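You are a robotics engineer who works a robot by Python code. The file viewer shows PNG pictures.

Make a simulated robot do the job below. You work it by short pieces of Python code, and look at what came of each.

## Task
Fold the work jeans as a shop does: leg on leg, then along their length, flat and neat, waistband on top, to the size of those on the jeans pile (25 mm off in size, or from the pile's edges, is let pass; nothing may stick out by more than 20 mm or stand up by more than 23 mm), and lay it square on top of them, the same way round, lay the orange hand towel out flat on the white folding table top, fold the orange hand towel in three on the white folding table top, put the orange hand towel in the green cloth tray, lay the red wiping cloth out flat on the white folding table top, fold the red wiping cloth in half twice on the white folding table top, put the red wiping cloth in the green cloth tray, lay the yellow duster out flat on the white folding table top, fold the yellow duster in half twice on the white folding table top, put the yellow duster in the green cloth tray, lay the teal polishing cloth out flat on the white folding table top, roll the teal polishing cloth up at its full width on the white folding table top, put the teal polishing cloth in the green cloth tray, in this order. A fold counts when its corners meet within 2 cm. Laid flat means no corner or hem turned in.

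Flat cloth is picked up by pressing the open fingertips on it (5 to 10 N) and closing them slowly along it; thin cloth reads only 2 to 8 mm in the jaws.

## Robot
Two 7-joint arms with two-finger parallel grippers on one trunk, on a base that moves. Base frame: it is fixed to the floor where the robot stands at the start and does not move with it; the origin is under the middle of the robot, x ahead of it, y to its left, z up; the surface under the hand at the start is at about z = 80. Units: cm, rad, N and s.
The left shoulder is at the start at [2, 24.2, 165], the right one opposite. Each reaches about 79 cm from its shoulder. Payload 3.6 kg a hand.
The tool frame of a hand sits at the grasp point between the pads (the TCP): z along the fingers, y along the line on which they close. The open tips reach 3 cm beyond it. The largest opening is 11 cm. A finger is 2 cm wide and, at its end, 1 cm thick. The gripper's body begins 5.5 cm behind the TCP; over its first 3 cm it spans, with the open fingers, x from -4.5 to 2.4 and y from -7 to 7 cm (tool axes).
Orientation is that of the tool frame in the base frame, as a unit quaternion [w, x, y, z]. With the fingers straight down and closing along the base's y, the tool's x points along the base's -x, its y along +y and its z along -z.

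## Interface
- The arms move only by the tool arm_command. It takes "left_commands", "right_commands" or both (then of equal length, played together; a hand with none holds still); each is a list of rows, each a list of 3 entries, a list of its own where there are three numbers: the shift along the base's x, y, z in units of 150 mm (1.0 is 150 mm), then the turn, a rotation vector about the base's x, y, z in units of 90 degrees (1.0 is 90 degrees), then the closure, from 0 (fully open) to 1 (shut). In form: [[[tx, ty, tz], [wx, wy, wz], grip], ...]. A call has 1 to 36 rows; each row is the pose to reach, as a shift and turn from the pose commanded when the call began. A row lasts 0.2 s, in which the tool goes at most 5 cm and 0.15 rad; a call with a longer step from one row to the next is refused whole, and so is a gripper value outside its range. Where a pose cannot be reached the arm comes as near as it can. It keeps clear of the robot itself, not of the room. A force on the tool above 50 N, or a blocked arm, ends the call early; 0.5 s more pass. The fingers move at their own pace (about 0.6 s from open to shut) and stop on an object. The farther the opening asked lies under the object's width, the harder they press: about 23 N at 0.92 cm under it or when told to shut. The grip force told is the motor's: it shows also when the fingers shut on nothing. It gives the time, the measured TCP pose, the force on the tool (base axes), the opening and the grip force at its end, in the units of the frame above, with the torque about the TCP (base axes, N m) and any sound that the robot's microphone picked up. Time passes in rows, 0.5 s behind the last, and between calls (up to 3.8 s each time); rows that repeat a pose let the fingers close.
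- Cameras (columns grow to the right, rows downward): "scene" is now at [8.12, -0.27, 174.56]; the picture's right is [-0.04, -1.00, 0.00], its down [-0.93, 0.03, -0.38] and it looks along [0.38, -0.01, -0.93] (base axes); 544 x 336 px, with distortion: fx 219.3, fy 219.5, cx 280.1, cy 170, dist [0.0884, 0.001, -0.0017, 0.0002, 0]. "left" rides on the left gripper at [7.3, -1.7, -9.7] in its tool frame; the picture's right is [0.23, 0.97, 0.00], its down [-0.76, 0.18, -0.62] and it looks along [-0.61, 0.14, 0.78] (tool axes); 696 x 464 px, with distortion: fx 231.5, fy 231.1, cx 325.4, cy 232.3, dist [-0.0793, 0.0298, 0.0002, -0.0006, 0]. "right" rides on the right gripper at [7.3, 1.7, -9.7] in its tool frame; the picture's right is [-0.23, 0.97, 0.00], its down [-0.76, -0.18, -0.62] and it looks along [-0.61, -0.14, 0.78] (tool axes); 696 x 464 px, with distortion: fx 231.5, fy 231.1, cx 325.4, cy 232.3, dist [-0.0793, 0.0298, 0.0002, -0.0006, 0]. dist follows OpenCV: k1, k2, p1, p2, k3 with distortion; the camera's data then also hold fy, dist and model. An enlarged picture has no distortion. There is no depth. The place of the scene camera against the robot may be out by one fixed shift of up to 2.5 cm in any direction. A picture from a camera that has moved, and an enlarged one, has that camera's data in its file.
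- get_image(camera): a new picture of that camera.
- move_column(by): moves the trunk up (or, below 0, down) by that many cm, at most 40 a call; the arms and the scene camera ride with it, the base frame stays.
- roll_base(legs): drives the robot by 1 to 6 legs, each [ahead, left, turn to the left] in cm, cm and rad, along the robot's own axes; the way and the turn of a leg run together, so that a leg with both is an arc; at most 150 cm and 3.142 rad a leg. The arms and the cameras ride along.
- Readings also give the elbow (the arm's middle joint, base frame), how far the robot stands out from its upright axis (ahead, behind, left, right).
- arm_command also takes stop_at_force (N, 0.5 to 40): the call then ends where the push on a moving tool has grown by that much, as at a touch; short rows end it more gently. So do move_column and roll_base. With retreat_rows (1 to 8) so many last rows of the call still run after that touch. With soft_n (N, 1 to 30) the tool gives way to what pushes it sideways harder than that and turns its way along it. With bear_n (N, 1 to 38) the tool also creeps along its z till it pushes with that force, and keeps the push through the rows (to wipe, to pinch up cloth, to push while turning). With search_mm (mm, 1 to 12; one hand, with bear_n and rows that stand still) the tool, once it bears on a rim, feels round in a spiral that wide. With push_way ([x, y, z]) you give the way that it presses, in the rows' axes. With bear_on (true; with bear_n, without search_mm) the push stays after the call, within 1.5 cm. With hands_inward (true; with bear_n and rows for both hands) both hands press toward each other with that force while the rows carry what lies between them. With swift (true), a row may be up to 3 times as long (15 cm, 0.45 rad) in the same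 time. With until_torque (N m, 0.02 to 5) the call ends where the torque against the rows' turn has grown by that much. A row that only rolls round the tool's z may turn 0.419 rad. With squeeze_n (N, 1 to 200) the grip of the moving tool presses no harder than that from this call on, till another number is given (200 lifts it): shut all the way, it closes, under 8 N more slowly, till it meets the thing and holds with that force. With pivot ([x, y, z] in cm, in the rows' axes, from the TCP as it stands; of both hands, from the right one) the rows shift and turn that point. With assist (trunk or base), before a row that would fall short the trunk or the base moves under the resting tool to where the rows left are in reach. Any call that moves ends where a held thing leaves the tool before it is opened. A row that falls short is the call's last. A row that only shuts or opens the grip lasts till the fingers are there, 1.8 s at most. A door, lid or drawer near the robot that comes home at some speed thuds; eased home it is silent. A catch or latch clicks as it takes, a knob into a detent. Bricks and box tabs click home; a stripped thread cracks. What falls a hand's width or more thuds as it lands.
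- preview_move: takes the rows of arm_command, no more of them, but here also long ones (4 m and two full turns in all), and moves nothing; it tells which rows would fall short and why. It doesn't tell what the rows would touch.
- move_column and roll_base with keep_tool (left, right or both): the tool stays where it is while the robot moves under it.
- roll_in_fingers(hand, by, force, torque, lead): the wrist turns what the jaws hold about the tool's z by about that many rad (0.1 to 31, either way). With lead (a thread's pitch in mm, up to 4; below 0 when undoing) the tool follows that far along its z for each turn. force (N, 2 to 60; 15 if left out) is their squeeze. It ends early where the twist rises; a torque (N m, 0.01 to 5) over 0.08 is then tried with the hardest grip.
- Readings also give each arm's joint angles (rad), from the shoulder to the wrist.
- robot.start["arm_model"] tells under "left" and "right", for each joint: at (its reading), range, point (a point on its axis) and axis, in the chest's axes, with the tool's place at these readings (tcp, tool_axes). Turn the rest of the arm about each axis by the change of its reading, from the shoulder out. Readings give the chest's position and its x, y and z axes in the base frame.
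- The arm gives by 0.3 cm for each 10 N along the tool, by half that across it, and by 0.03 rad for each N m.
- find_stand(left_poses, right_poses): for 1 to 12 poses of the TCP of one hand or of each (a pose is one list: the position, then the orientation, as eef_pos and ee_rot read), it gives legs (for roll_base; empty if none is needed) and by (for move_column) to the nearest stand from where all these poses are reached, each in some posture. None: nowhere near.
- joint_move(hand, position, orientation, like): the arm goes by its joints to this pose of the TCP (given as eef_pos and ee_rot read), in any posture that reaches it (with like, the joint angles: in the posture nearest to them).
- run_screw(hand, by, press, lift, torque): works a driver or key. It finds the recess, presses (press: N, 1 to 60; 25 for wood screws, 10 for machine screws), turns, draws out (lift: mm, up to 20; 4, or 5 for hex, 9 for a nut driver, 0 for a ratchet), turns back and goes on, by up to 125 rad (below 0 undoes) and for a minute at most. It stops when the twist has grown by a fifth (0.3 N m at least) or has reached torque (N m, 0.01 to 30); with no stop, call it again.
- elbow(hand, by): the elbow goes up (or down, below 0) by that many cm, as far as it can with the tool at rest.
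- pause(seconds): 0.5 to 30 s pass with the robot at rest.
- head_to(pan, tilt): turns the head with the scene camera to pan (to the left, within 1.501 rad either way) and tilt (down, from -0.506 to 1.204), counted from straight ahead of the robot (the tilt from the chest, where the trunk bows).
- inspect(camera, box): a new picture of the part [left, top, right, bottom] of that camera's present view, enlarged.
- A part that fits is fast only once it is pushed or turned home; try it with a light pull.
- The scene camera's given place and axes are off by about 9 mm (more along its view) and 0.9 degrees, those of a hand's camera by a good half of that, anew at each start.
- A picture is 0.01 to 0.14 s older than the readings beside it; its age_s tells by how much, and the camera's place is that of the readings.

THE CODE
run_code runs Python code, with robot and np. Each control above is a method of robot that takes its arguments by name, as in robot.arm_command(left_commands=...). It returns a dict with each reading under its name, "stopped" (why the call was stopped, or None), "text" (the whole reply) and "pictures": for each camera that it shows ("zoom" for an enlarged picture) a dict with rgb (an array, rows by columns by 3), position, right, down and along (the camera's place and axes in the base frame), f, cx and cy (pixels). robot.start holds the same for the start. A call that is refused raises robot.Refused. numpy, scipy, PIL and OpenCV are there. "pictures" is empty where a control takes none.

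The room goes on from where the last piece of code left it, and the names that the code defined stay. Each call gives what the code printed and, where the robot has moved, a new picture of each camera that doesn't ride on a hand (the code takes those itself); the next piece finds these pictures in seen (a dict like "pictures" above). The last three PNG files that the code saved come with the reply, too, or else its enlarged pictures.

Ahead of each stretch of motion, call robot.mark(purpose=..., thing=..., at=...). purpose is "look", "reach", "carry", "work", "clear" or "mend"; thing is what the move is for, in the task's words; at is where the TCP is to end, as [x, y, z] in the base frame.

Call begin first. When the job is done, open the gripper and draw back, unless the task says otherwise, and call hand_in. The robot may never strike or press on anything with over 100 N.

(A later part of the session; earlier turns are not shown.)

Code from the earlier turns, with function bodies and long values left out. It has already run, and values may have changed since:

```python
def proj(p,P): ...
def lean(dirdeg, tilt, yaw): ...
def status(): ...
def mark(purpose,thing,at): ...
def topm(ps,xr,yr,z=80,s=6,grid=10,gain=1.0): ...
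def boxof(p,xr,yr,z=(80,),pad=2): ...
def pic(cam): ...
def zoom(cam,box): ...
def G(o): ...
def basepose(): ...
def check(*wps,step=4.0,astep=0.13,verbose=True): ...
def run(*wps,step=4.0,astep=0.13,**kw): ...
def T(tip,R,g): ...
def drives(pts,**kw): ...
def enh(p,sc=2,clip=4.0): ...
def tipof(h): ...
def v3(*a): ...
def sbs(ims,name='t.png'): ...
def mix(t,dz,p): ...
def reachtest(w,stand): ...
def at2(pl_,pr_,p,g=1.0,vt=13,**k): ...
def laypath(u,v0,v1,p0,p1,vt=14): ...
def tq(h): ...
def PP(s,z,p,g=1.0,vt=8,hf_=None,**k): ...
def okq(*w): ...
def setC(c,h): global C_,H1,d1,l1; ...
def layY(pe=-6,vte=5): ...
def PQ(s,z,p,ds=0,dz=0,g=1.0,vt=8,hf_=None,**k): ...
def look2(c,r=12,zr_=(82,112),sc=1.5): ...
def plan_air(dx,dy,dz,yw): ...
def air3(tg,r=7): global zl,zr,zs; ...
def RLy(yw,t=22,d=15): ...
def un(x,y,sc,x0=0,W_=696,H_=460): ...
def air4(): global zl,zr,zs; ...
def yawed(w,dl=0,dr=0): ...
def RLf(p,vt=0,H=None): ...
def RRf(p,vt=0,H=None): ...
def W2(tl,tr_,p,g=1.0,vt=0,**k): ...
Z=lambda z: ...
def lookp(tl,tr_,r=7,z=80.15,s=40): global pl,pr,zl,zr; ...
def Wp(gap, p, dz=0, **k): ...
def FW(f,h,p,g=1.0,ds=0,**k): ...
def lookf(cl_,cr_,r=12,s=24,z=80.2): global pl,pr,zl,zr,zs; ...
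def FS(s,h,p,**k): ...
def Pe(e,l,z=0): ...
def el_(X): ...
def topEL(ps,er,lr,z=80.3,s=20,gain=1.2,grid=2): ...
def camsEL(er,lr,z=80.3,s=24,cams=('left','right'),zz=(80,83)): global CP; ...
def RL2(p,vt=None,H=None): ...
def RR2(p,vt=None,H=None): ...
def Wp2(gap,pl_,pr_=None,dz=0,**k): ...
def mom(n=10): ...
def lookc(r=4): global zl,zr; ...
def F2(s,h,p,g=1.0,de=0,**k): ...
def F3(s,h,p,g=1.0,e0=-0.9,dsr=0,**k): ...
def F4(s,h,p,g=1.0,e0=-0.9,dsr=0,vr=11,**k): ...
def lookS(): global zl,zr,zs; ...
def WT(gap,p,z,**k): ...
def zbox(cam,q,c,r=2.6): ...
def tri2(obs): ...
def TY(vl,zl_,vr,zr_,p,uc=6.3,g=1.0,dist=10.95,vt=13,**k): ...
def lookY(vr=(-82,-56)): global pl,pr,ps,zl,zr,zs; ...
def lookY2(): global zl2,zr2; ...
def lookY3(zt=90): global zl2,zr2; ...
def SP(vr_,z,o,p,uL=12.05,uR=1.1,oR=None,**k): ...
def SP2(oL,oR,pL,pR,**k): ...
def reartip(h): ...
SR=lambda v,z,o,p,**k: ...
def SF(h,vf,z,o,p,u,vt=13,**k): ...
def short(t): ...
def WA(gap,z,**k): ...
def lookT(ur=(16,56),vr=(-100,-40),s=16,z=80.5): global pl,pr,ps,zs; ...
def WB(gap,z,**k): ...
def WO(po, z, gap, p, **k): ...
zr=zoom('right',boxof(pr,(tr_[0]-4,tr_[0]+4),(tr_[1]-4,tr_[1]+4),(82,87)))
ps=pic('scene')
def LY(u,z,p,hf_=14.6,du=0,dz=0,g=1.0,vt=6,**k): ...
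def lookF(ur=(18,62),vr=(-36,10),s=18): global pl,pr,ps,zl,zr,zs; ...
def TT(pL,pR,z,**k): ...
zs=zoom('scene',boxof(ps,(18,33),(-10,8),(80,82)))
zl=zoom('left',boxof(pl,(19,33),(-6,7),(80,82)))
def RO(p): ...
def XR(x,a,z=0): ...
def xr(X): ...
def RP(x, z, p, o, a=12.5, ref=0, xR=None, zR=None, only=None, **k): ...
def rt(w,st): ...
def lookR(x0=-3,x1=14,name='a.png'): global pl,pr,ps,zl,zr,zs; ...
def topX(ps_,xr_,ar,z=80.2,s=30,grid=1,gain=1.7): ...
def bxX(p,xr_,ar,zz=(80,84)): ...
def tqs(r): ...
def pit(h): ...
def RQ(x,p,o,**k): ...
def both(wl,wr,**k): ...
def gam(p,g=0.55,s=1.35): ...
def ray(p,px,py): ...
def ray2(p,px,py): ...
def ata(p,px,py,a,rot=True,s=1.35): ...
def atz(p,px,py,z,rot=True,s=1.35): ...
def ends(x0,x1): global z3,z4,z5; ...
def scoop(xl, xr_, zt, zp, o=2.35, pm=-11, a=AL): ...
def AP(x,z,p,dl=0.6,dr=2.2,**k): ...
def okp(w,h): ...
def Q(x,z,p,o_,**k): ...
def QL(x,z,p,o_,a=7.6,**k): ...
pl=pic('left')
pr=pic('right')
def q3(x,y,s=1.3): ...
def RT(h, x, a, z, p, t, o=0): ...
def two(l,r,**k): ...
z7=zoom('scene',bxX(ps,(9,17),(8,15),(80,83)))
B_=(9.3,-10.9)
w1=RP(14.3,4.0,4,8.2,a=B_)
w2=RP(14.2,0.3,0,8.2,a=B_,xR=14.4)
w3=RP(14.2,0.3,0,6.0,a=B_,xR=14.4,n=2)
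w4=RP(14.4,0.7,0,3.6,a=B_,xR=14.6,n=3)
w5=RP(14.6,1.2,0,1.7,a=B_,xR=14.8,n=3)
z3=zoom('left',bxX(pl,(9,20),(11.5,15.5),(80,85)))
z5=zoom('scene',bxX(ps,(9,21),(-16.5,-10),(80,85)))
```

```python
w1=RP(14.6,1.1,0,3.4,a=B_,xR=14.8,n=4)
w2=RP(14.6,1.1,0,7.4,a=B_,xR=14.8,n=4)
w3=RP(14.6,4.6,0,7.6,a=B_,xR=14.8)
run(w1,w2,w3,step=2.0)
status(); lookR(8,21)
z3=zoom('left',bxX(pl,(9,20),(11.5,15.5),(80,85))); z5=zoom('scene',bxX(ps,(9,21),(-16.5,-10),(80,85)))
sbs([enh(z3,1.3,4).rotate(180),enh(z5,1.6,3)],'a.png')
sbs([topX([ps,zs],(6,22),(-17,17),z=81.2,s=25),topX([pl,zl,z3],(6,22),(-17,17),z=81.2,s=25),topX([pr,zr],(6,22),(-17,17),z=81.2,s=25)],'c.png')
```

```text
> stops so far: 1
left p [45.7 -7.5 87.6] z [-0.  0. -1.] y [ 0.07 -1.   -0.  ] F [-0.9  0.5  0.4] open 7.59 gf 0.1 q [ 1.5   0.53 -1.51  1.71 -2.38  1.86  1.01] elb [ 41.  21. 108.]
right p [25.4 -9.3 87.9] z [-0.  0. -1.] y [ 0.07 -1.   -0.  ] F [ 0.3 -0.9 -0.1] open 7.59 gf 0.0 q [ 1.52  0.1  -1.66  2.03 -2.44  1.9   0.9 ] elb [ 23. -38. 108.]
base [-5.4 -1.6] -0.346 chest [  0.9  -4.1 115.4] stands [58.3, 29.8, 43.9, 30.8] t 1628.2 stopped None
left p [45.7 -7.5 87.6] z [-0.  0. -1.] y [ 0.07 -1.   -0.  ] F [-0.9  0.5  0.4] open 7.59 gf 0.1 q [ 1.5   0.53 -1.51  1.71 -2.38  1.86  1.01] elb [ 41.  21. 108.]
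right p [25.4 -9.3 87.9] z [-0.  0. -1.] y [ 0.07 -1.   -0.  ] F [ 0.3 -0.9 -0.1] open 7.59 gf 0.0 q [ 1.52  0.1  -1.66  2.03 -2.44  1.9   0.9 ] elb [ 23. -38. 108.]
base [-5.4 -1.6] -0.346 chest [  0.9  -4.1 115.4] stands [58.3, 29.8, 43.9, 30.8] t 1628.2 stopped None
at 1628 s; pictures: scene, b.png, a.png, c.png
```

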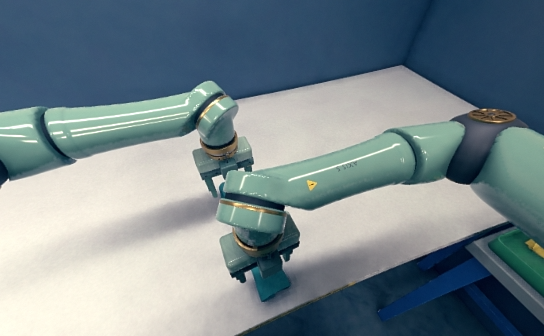

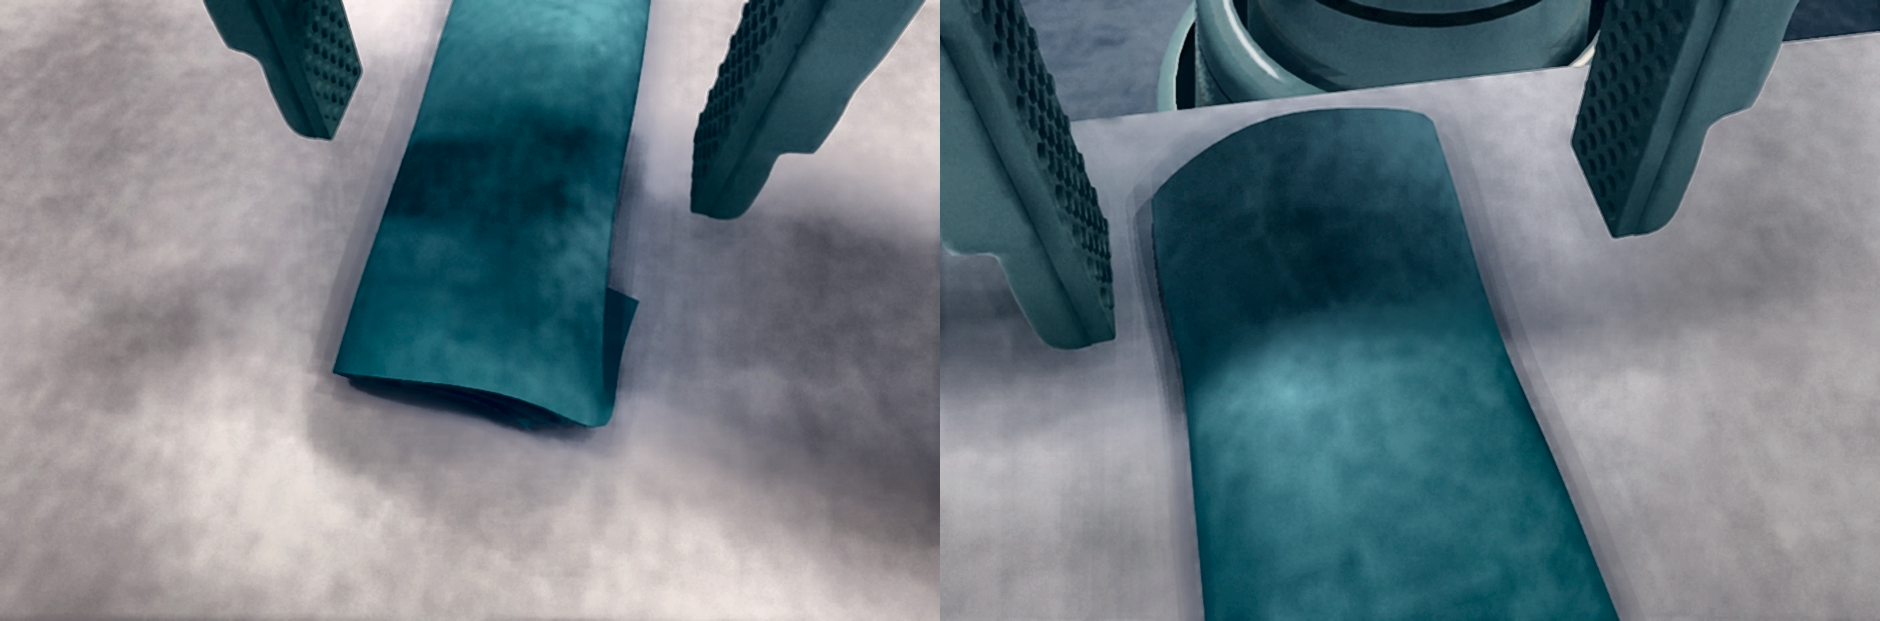

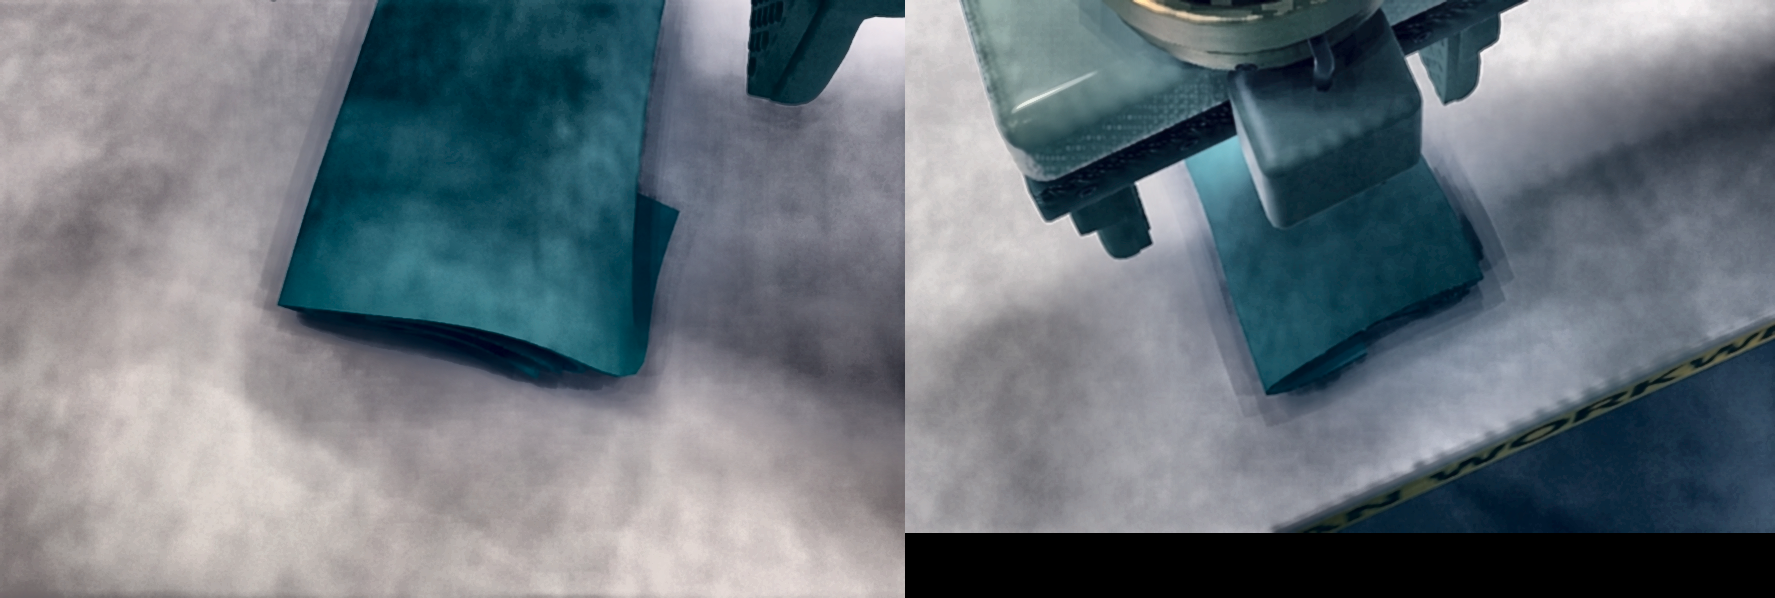

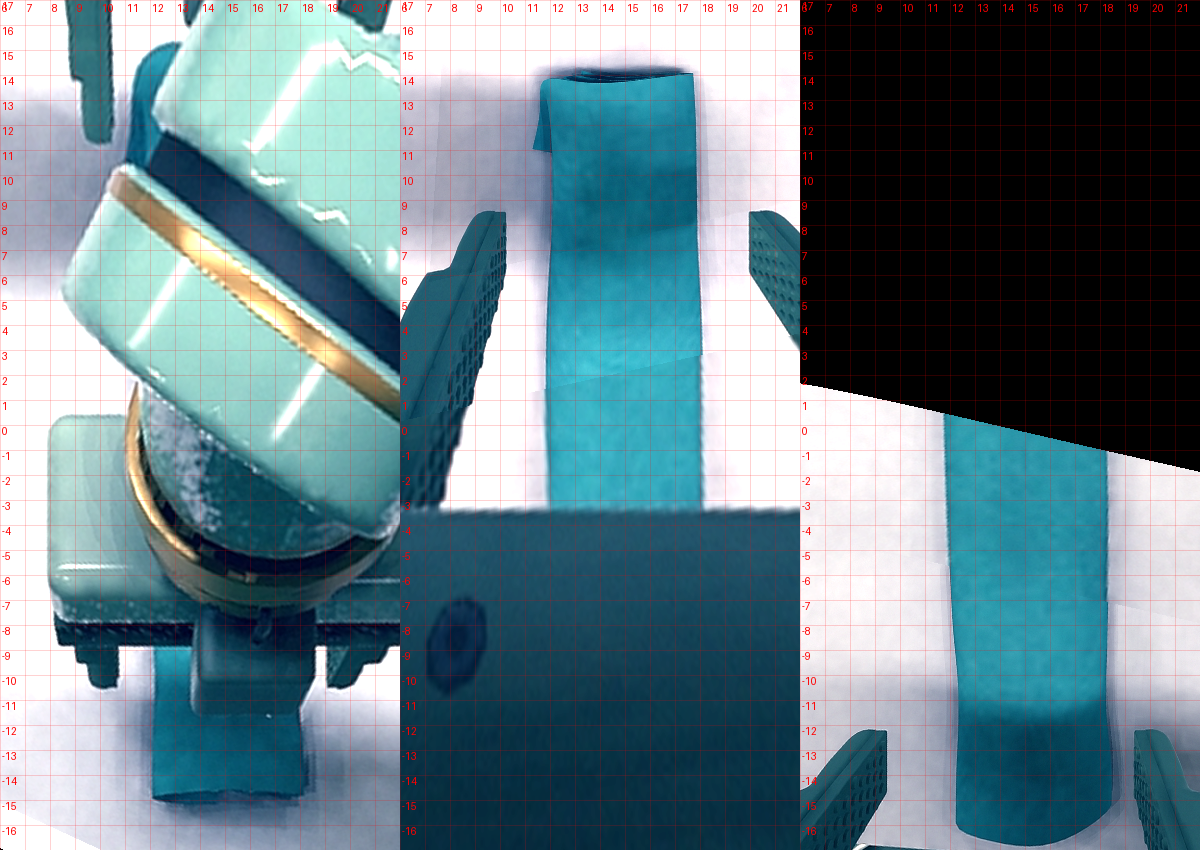

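```python
def TP(uc,v,z,p,o=0,half=10.1,hd=0,**k):
    # pair along table direction hd (deg), left hand on the +u side; p<0 leans the hands toward +v
    R=lean(hd+90,p,180+hd); d=np.array([np.cos(np.radians(hd)),np.sin(np.radians(hd)),0]); c=np.array([uc,v,z],float); g=G(o) if o>0 else 1.0
    return dict(left=T(c+half*d,R,g),right=T(c-half*d,R,g),**k)
for st in ((-12.5,-19,-80),(-17,-19.5,-85),(-19,-19.5,-90),(-17,-20,-90)):
    print(st)
    for v,z,p in ((-89,88,-35),(-86,83,-25),(-86,82,-10),(-86,82,0),(-84,82,0),(-84,92,-5),(-62,102,-20)):
        print('  ',v,z,p,rt(TP(-19.5,v,z,p),st))
```

```text
(-12.5, -19, -80)
   -89 88 -35 OK
   -86 83 -25 OK
   -86 82 -10 left h joint 2 at its end (1 is at the shoulder); short by 3.9 cm and 0.14 rad; the last pose is in r
   -86 82 0 left h joint 2 at its end (1 is at the shoulder); short by 7.5 cm and 0.262 rad; the last pose is in 
   -84 82 0 left h joint 2 at its end (1 is at the shoulder); short by 5.4 cm and 0.209 rad; the last pose is in 
   -84 92 -5 left h joint 2 at its end (1 is at the shoulder); short by 2.6 cm and 0.105 rad; the last pose is in 
   -62 102 -20 OK
(-17, -19.5, -85)
   -89 88 -35 OK
   -86 83 -25 OK
   -86 82 -10 OK
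   -86 82 0 left h the arm is stretched; short by 2.8 cm and 0.157 rad; the last pose is in reach with the trunk 
   -84 82 0 left h the arm is stretched; short by 1.0 cm and 0.052 rad; the last pose is in reach with the trunk 
   -84 92 -5 OK
   -62 102 -20 OK
(-19, -19.5, -90)
   -89 88 -35 OK
   -86 83 -25 OK
   -86 82 -10 OK
   -86 82 0 OK
   -84 82 0 OK
   -84 92 -5 OK
   -62 102 -20 OK
(-17, -20, -90)
   -89 88 -35 OK
   -86 83 -25 OK
   -86 82 -10 OK
   -86 82 0 OK
   -84 82 0 OK
   -84 92 -5 OK
   -62 102 -20 OK
at 1628 s; pictures: scene
```

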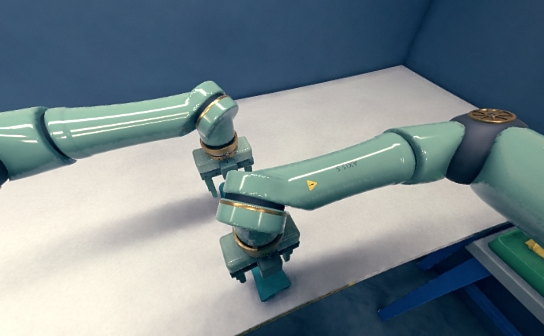

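```python
mark('reach','teal polishing cloth',XR(15,0,83.3))
w2=RP(14.95,0.25,0,7.6,a=B_,xR=15.2)
run(w2,step=2.2)
w3=RP(14.95,0.25,0,5.6,a=B_,xR=15.2,n=2)
w4=RP(14.95,0.6,0,3.6,a=B_,xR=15.2,n=3)
w5=RP(14.95,1.1,0,1.9,a=B_,xR=15.2,n=3)
w6=RP(14.95,1.7,0,0,a=B_,xR=15.2,n=5)
run(w3,w4,w5,w6,squeeze_n=13)
mark('carry','put the teal polishing cloth in the green cloth tray',XR(15,0,92))
w7=RP(15.3,8.0,-14,0,a=B_,xR=15.5)
run(w7,step=2.0)
status(); lookR(9,22)
z3=zoom('left',bxX(pl,(10,21),(11.5,15.5),(83,91))); z5=zoom('scene',bxX(ps,(10,21),(-16.5,-10),(82,91)))
sbs([enh(z3,1.3,4).rotate(180),enh(z5,1.6,3)],'c.png')
```

```text
> stops so far: 1
left p [45.6 -8.2 83.2] z [-0.  0. -1.] y [ 0.07 -1.   -0.  ] F [-0.3 -0.3  0.7] open 7.59 gf 0.0 q [ 1.43  0.5  -1.53  1.65 -2.42  1.78  1.02] elb [ 41.  20. 106.]
right p [25.5 -9.6 83. ] z [ 0.01 -0.   -1.  ] y [ 0.08 -1.    0.  ] F [-0.3  0.  -0.1] open 7.59 gf 0.1 q [ 1.44  0.11 -1.74  1.98 -2.52  1.84  0.9 ] elb [ 22. -39. 105.]
base [-5.4 -1.6] -0.346 chest [  1.1  -4.2 115.1] stands [58.5, 29.8, 43.0, 31.2] t 1629.4 stopped None
  > stops so far: 1
left p [45.7 -7.8 84.8] z [ 0.  0. -1.] y [ 0.07 -1.   -0.  ] F [-1.5  1.1  0.2] open 1.55 gf 10.0 q [ 1.46  0.52 -1.53  1.68 -2.41  1.81  1.01] elb [ 41.  20. 107.]
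right p [ 25.6 -10.   84.8] z [-0.   -0.01 -1.  ] y [ 0.07 -1.    0.01] F [ 0.2 -0.1  0.8] open 1.2 gf 9.2 q [ 1.47  0.12 -1.71  2.   -2.49  1.87  0.89] elb [ 23. -39. 106.]
base [-5.4 -1.6] -0.346 chest [  1.1  -4.3 115.1] stands [58.4, 29.8, 43.5, 31.3] t 1632.5 stopped None
  > stops so far: 1
left p [45.5 -7.6 90.8] z [ 0.02 -0.24 -0.97] y [ 0.08 -0.97  0.24] F [-0.1  0.7  0.3] open 1.53 gf 12.8 q [ 1.43  0.67 -1.34  1.87 -2.33  1.71  1.07] elb [ 41.  25. 107.]
right p [25.3 -9.2 90.9] z [ 0.02 -0.24 -0.97] y [ 0.07 -0.97  0.24] F [0.9 0.5 0.1] open 1.11 gf 11.7 q [ 1.7  -0.07 -1.72  1.95 -2.38  2.11  0.88] elb [ 25. -33. 113.]
base [-5.4 -1.6] -0.346 chest [  1.1  -4.2 115.1] stands [57.1, 29.8, 48.2, 29.8] t 1633.8 stopped None
left p [45.5 -7.6 90.8] z [ 0.02 -0.24 -0.97] y [ 0.08 -0.97  0.24] F [-0.1  0.7  0.3] open 1.53 gf 12.8 q [ 1.43  0.67 -1.34  1.87 -2.33  1.71  1.07] elb [ 41.  25. 107.]
right p [25.3 -9.2 90.9] z [ 0.02 -0.24 -0.97] y [ 0.07 -0.97  0.24] F [0.9 0.5 0.1] open 1.11 gf 11.7 q [ 1.7  -0.07 -1.72  1.95 -2.38  2.11  0.88] elb [ 25. -33. 113.]
base [-5.4 -1.6] -0.346 chest [  1.1  -4.2 115.1] stands [57.1, 29.8, 48.2, 29.8] t 1633.8 stopped None
at 1634 s; pictures: scene, b.png, c.png
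```

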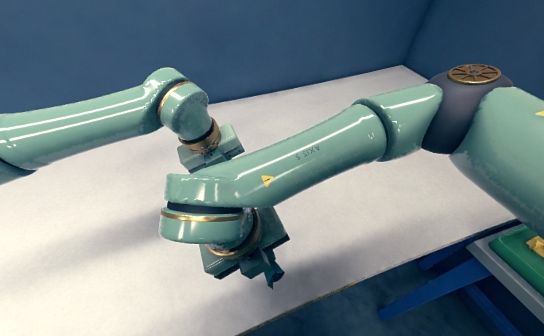

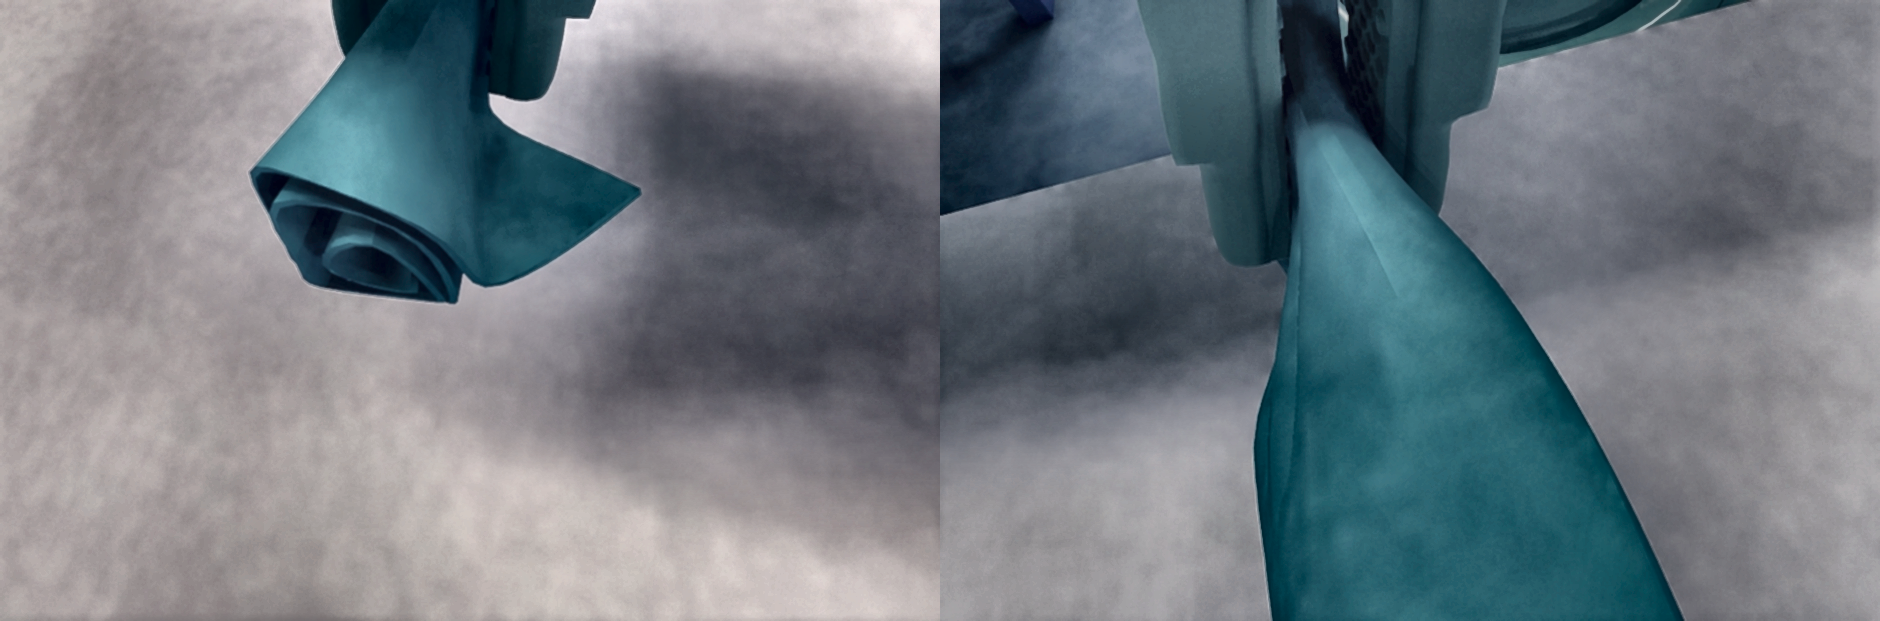

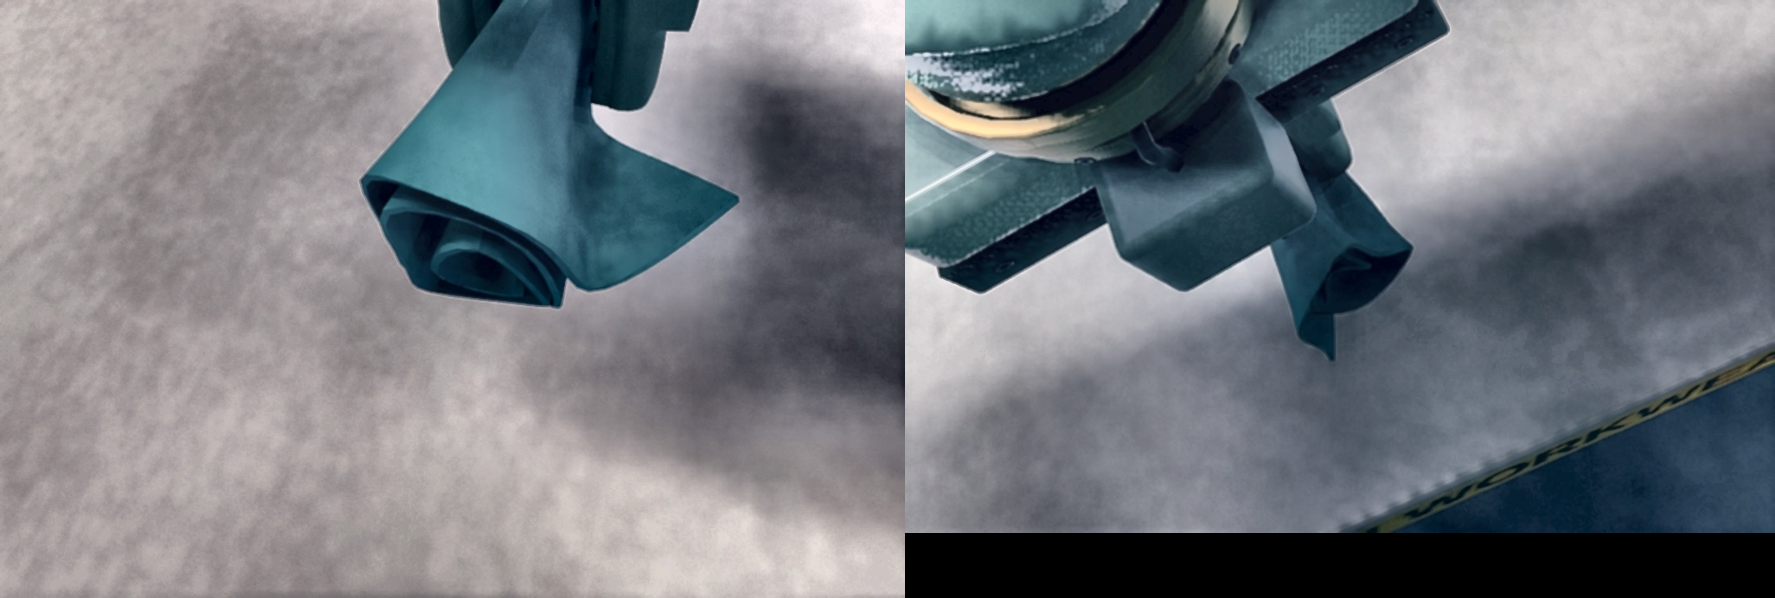

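```python
u0,v0,a0=basepose(); hd1=np.degrees(a0)+90
c0=np.array([35.63,-9.17,88.0]); c1=np.array([u0+47*np.cos(a0),v0+47*np.sin(a0),100.5])
ws=[]
for t in np.linspace(0,1,8)[1:]:
    c=c0+(c1-c0)*np.array([t,t,1-(1-t)**1.6]); ws.append(TP(c[0],c[1],c[2],-14-6*t,hd=4.5+(hd1-4.5)*t))
print(check(*ws,step=3.0,astep=0.1))
mark('carry','put the teal polishing cloth in the green cloth tray',v3(-19.5,-86,85))
run(*ws,step=3.0,astep=0.1)
ps=pic('scene'); enh(ps,2.0,2).save('c.png')
```

```text
True
  > stops so far: 1
left p [ 41.4  -7.8 103.4] z [ 0.32 -0.12 -0.94] y [ 0.88 -0.32  0.34] F [ 0.2 -0.6 -0.4] open 0.68 gf 12.9 q [ 1.74  0.57 -1.34  2.13 -2.58  2.18  2.31] elb [ 42.  22. 115.]
right p [ 34.7 -26.7 103.4] z [ 0.32 -0.11 -0.94] y [ 0.88 -0.33  0.34] F [-1.  -0.1 -0.9] open 1.03 gf 12.7 q [ 2.09  0.55 -1.72  2.1  -2.18  1.73 -0.54] elb [ 14. -50. 124.]
base [-5.4 -1.6] -0.346 chest [  1.1  -4.2 115.3] stands [49.4, 29.8, 45.2, 44.4] t 1637.4 stopped None
at 1638 s; pictures: scene, c.png
```

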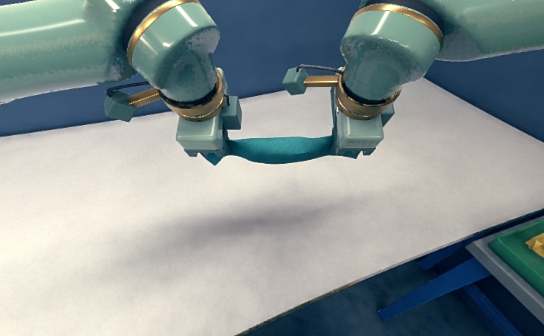

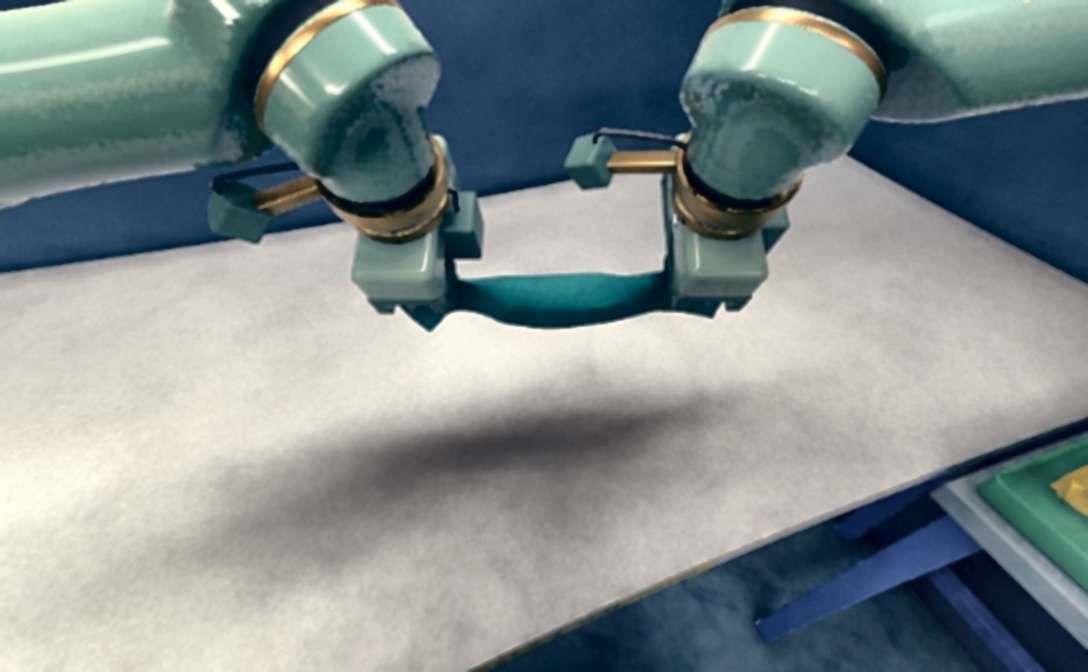

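```python
def gz():
    global pl,pr,zl,zr
    pl=pic('left'); pr=pic('right'); out=[]
    for h,p in (('left',pl),('right',pr)):
        c=tipof(h); P=np.array([c+[i,j,k] for i in(-5,5) for j in(-5,5) for k in(-4,2)]); uv=proj(p,P); H,Wd=p['rgb'].shape[:2]
        out.append(zoom(h,[max(0,uv[:,0].min()),max(0,uv[:,1].min()),min(Wd,uv[:,0].max()),min(H,uv[:,1].max())]))
    zl,zr=out; sbs([enh(zl,1.35,3).rotate(180),enh(zr,1.35,3).rotate(180)],'b.png')
gz()
```

```text
at 1638 s; pictures: b.png
```

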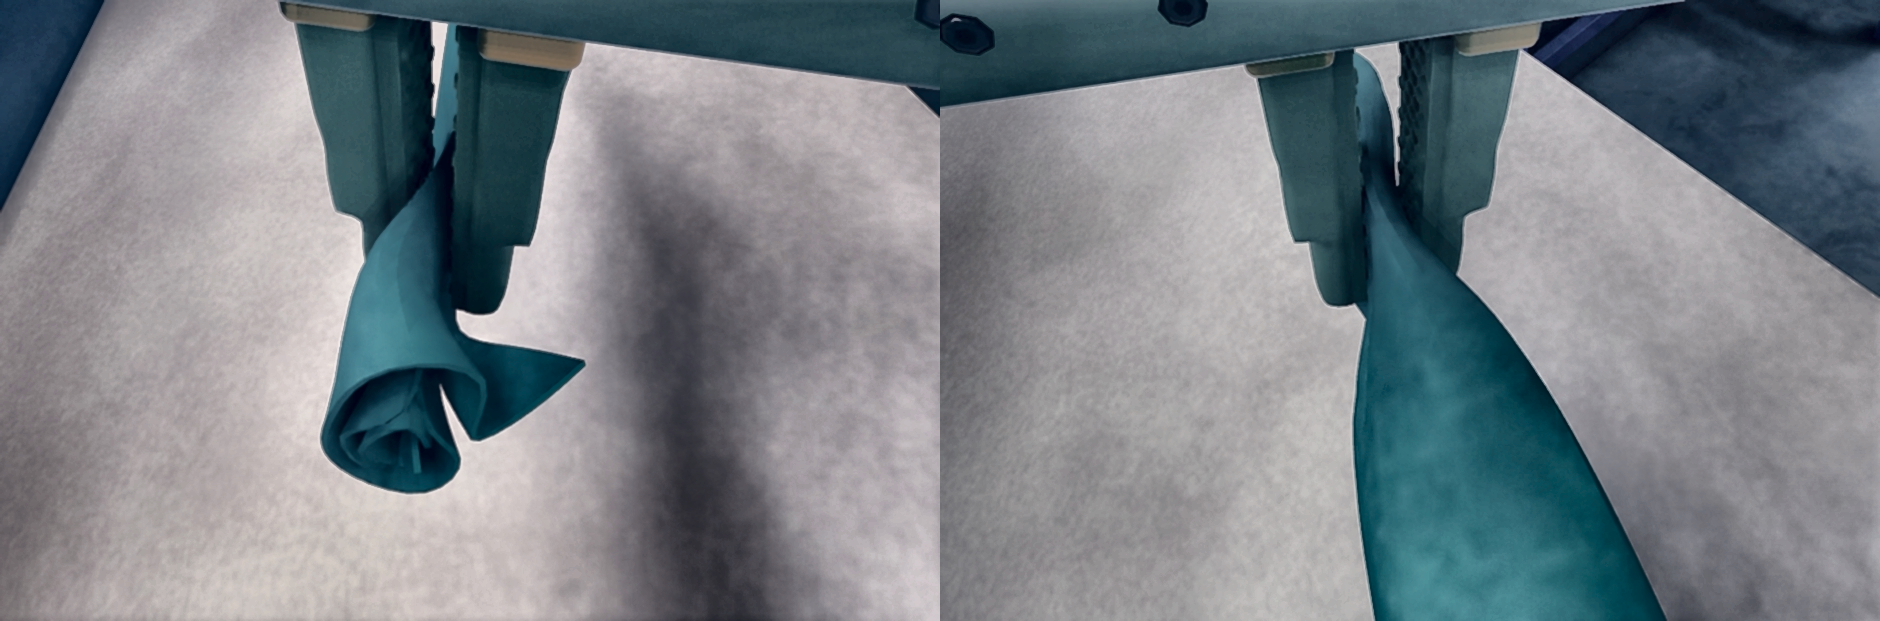

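```python
drives([(-14,-3,-70),(-18,-19,-90)])
gz(); ps=pic('scene'); enh(ps,2.0,2).save('c.png')
```

```text
left p [ -7.9 -65.3 103.4] z [-0.   -0.34 -0.94] y [-0.01 -0.94  0.34] F [-0.9 -0.9  0. ] open 0.63 gf 12.3 q [ 1.74  0.57 -1.34  2.13 -2.58  2.18  2.31] elb [ 20. -56. 115.]
right p [-28.1 -65.3 103.3] z [-0.   -0.34 -0.94] y [-0.02 -0.94  0.34] F [ 0.7  0.2 -0.3] open 1.03 gf 11.6 q [ 2.09  0.56 -1.72  2.11 -2.18  1.73 -0.54] elb [-57. -54. 124.]
base [-17.8 -19.3] -1.583 chest [-18.  -26.  115.2] stands [49.3, 32.7, 45.2, 44.4] t 1642.8 stopped None
at 1643 s; pictures: scene, b.png, c.png
```

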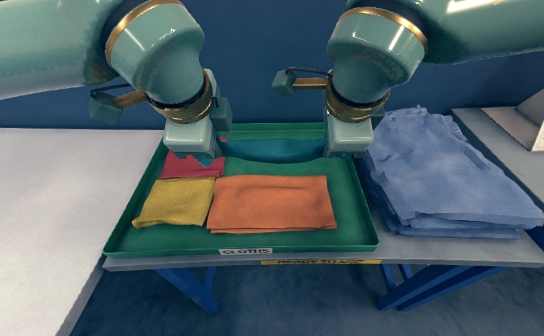

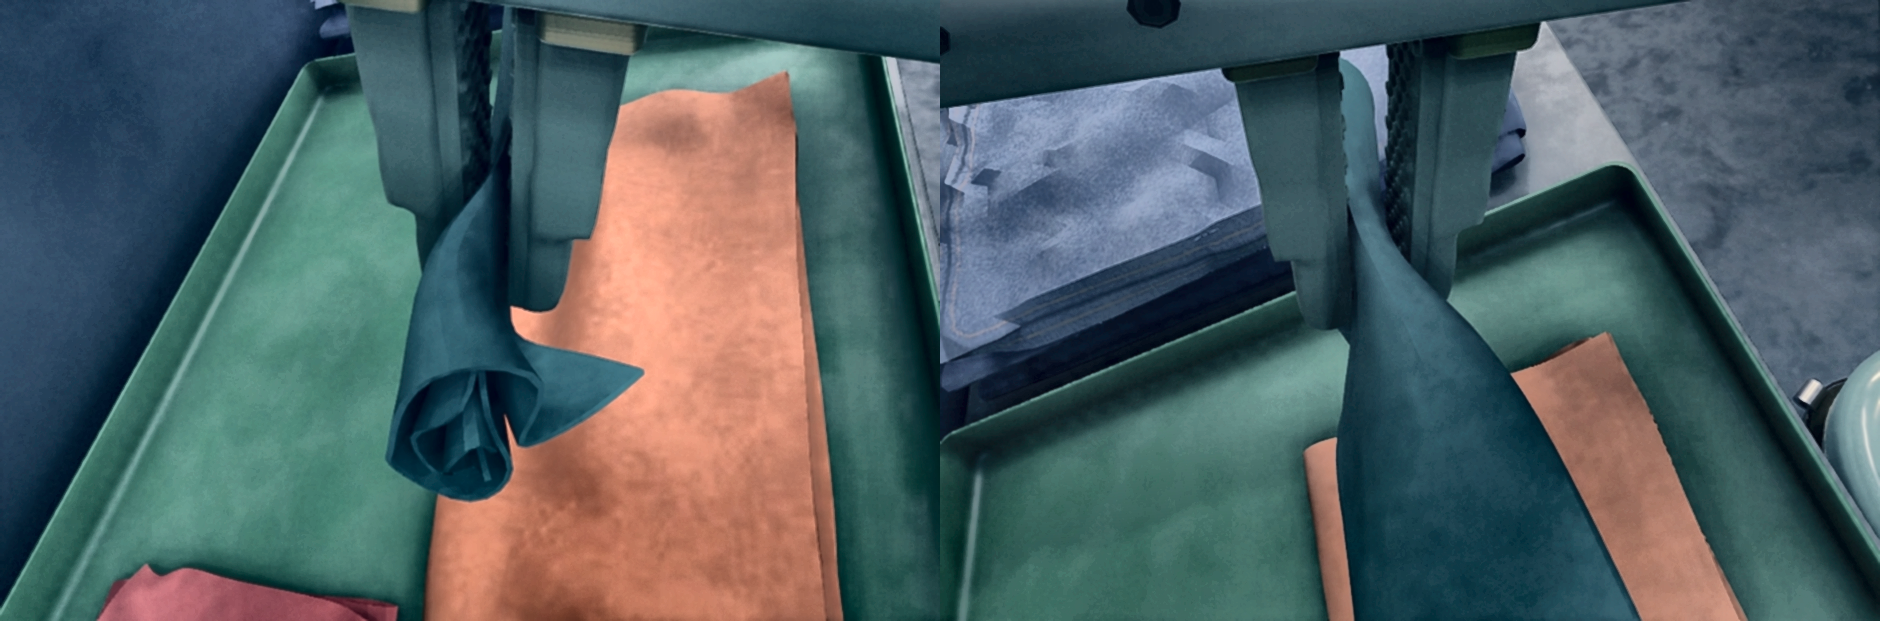

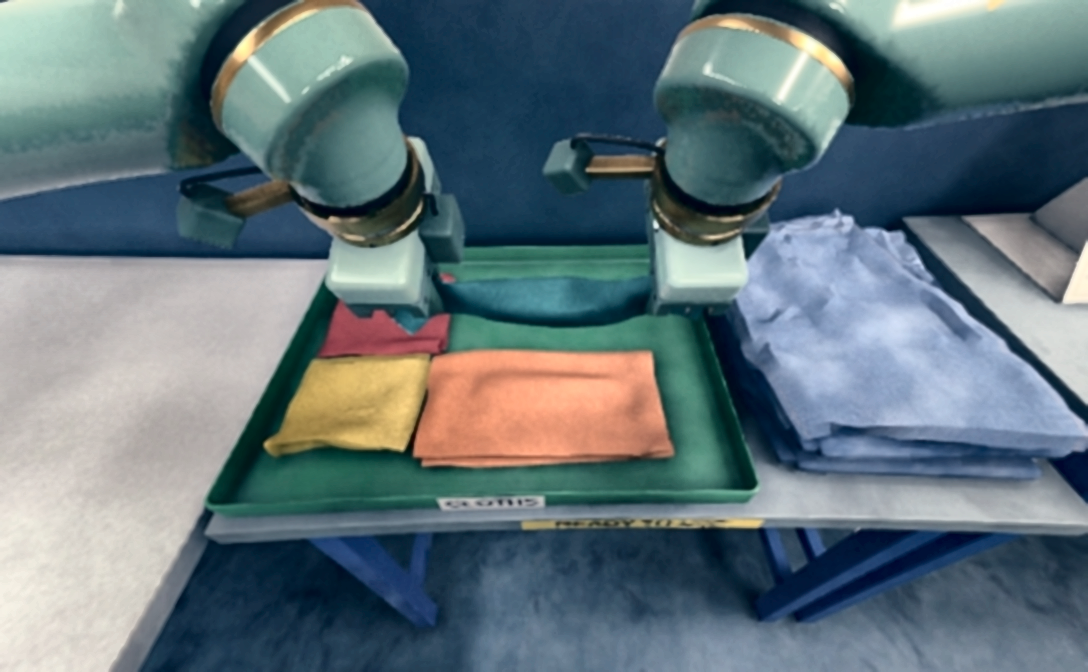

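```python
a=topm([pl],(-44,18),(-101,-52),z=80.7,s=14,grid=5,gain=1.4); b=topm([pr],(-44,18),(-101,-52),z=80.7,s=14,grid=5,gain=1.4)
sbs([a,b],'b.png'); topm([ps],(-44,18),(-101,-52),z=80.7,s=14,grid=5,gain=1.4).save('c.png')
```

```text
at 1643 s; pictures: b.png, c.png
```

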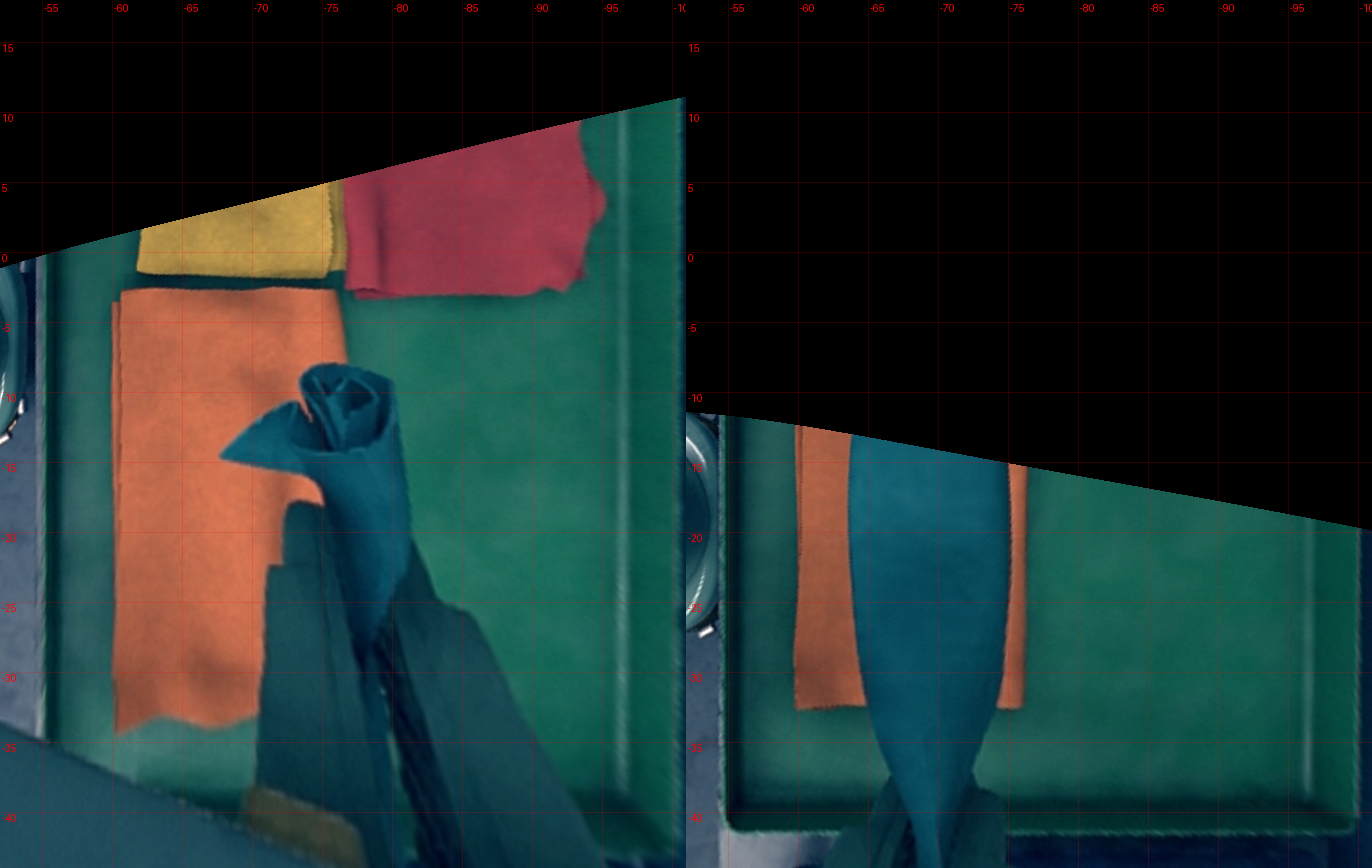

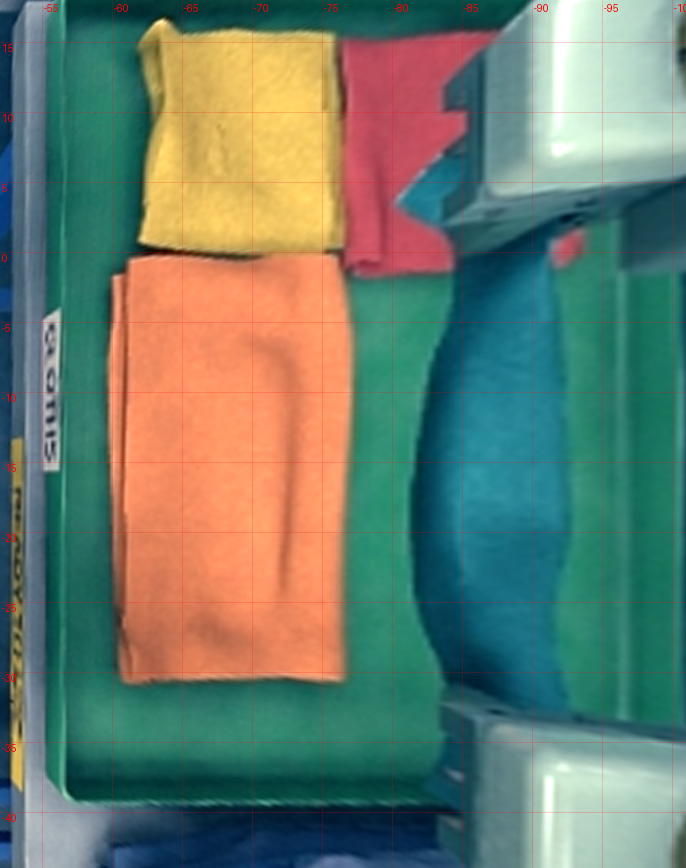

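```python
UC=-20.5
ws=[TP(-19.8,-79,96,-28,hd=-0.3),TP(UC,-88.0,89.5,-32),TP(UC,-89.2,86.0,-33),TP(UC,-87.6,84.3,-30),TP(UC,-86.0,83.2,-22)]
print(check(*ws,step=3.0))
run(ws[0],ws[1],dict(ws[2],step=2.0),dict(ws[3],step=1.3),dict(ws[4],step=1.3),step=3.5)
gz(); ps=pic('scene'); zs=zoom('scene',boxof(ps,(-40,0),(-97,-74),82)); enh(zs,2.0,3).save('c.png')
```

```text
True
  > stops so far: 1
left p [-10.4 -84.8  86.1] z [ 0.   -0.38 -0.93] y [-0.   -0.93  0.38] F [-0.8 -0.   0.1] open 0.63 gf 12.0 q [ 1.57  0.25 -1.64  1.16 -2.42  1.4   2.2 ] elb [ 11. -59. 109.]
right p [-30.5 -84.7  85.8] z [ 0.   -0.37 -0.93] y [ 0.   -0.93  0.37] F [ 0.8 -0.9 -0.9] open 1.02 gf 12.2 q [ 1.66  0.34 -1.82  1.22 -2.24  1.24 -0.9 ] elb [-50. -58. 112.]
base [-17.8 -19.3] -1.583 chest [-18.  -25.9 115.3] stands [68.6, 32.7, 35.9, 39.1] t 1646.6 stopped None
Traceback (most recent call last):
  File "code590", line 5, in <module>
    gz(); ps=pic('scene'); zs=zoom('scene',boxof(ps,(-40,0),(-97,-74),82)); enh(zs,2.0,3).save('c.png')
                                           ~~~~~^^^^^^^^^^^^^^^^^^^^^^^^^
  File "code14", line 17, in boxof
    P=np.array([[x,y,zz] for x in np.linspace(*xr,5) for y in np.linspace(*yr,5) for zz in z]); uv=proj(p,P); uv=uv[uv[:,0]>-5000]
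                                                                                           ^
TypeError: 'int' object is not iterable
at 1647 s; pictures: scene, b.png
```

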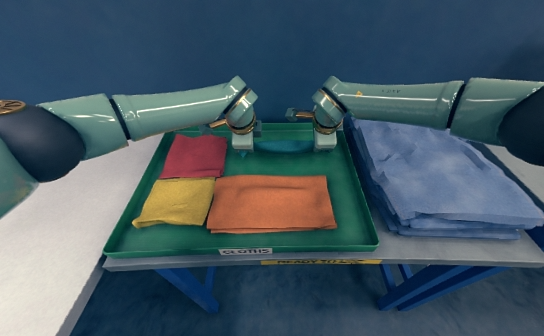

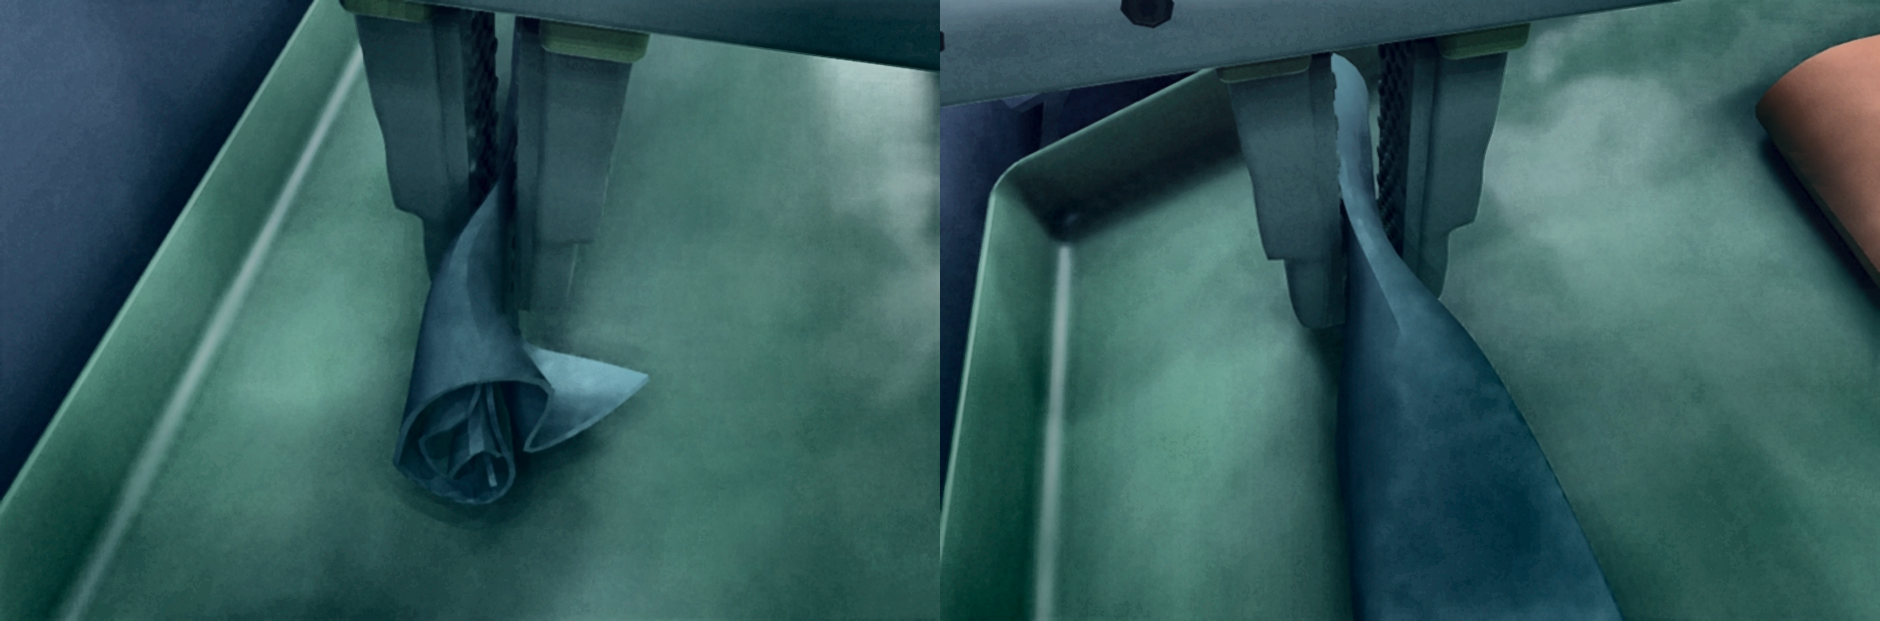

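```python
ws=[TP(UC,-85.3,82.5,-15),TP(UC,-85.2,81.9,-5)]
run(*ws,step=1.0,astep=0.09)
gz(); ps=pic('scene'); zs=zoom('scene',boxof(ps,(-40,0),(-97,-74),(80,88))); enh(zs,2.0,3).save('c.png')
```

```text
> stops so far: 1
left p [-10.4 -85.   85.2] z [ 0.   -0.09 -1.  ] y [ 0.   -1.    0.09] F [0.1 1.2 4.3] open 0.68 gf 13.0 q [ 1.57  0.04 -1.62  0.65 -2.15  1.58  1.75] elb [  4. -59. 109.]
right p [-30.6 -85.1  85.2] z [ 0.   -0.09 -1.  ] y [ 0.   -1.    0.09] F [1.3 0.4 1. ] open 1.0 gf 13.2 q [ 1.64  0.14 -1.8   0.75 -1.94  1.48 -1.39] elb [-44. -59. 111.]
base [-17.8 -19.3] -1.583 chest [-18.  -25.9 115.4] stands [70.8, 32.7, 30.0, 33.0] t 1648.0 stopped None
at 1648 s; pictures: scene, b.png, c.png
```

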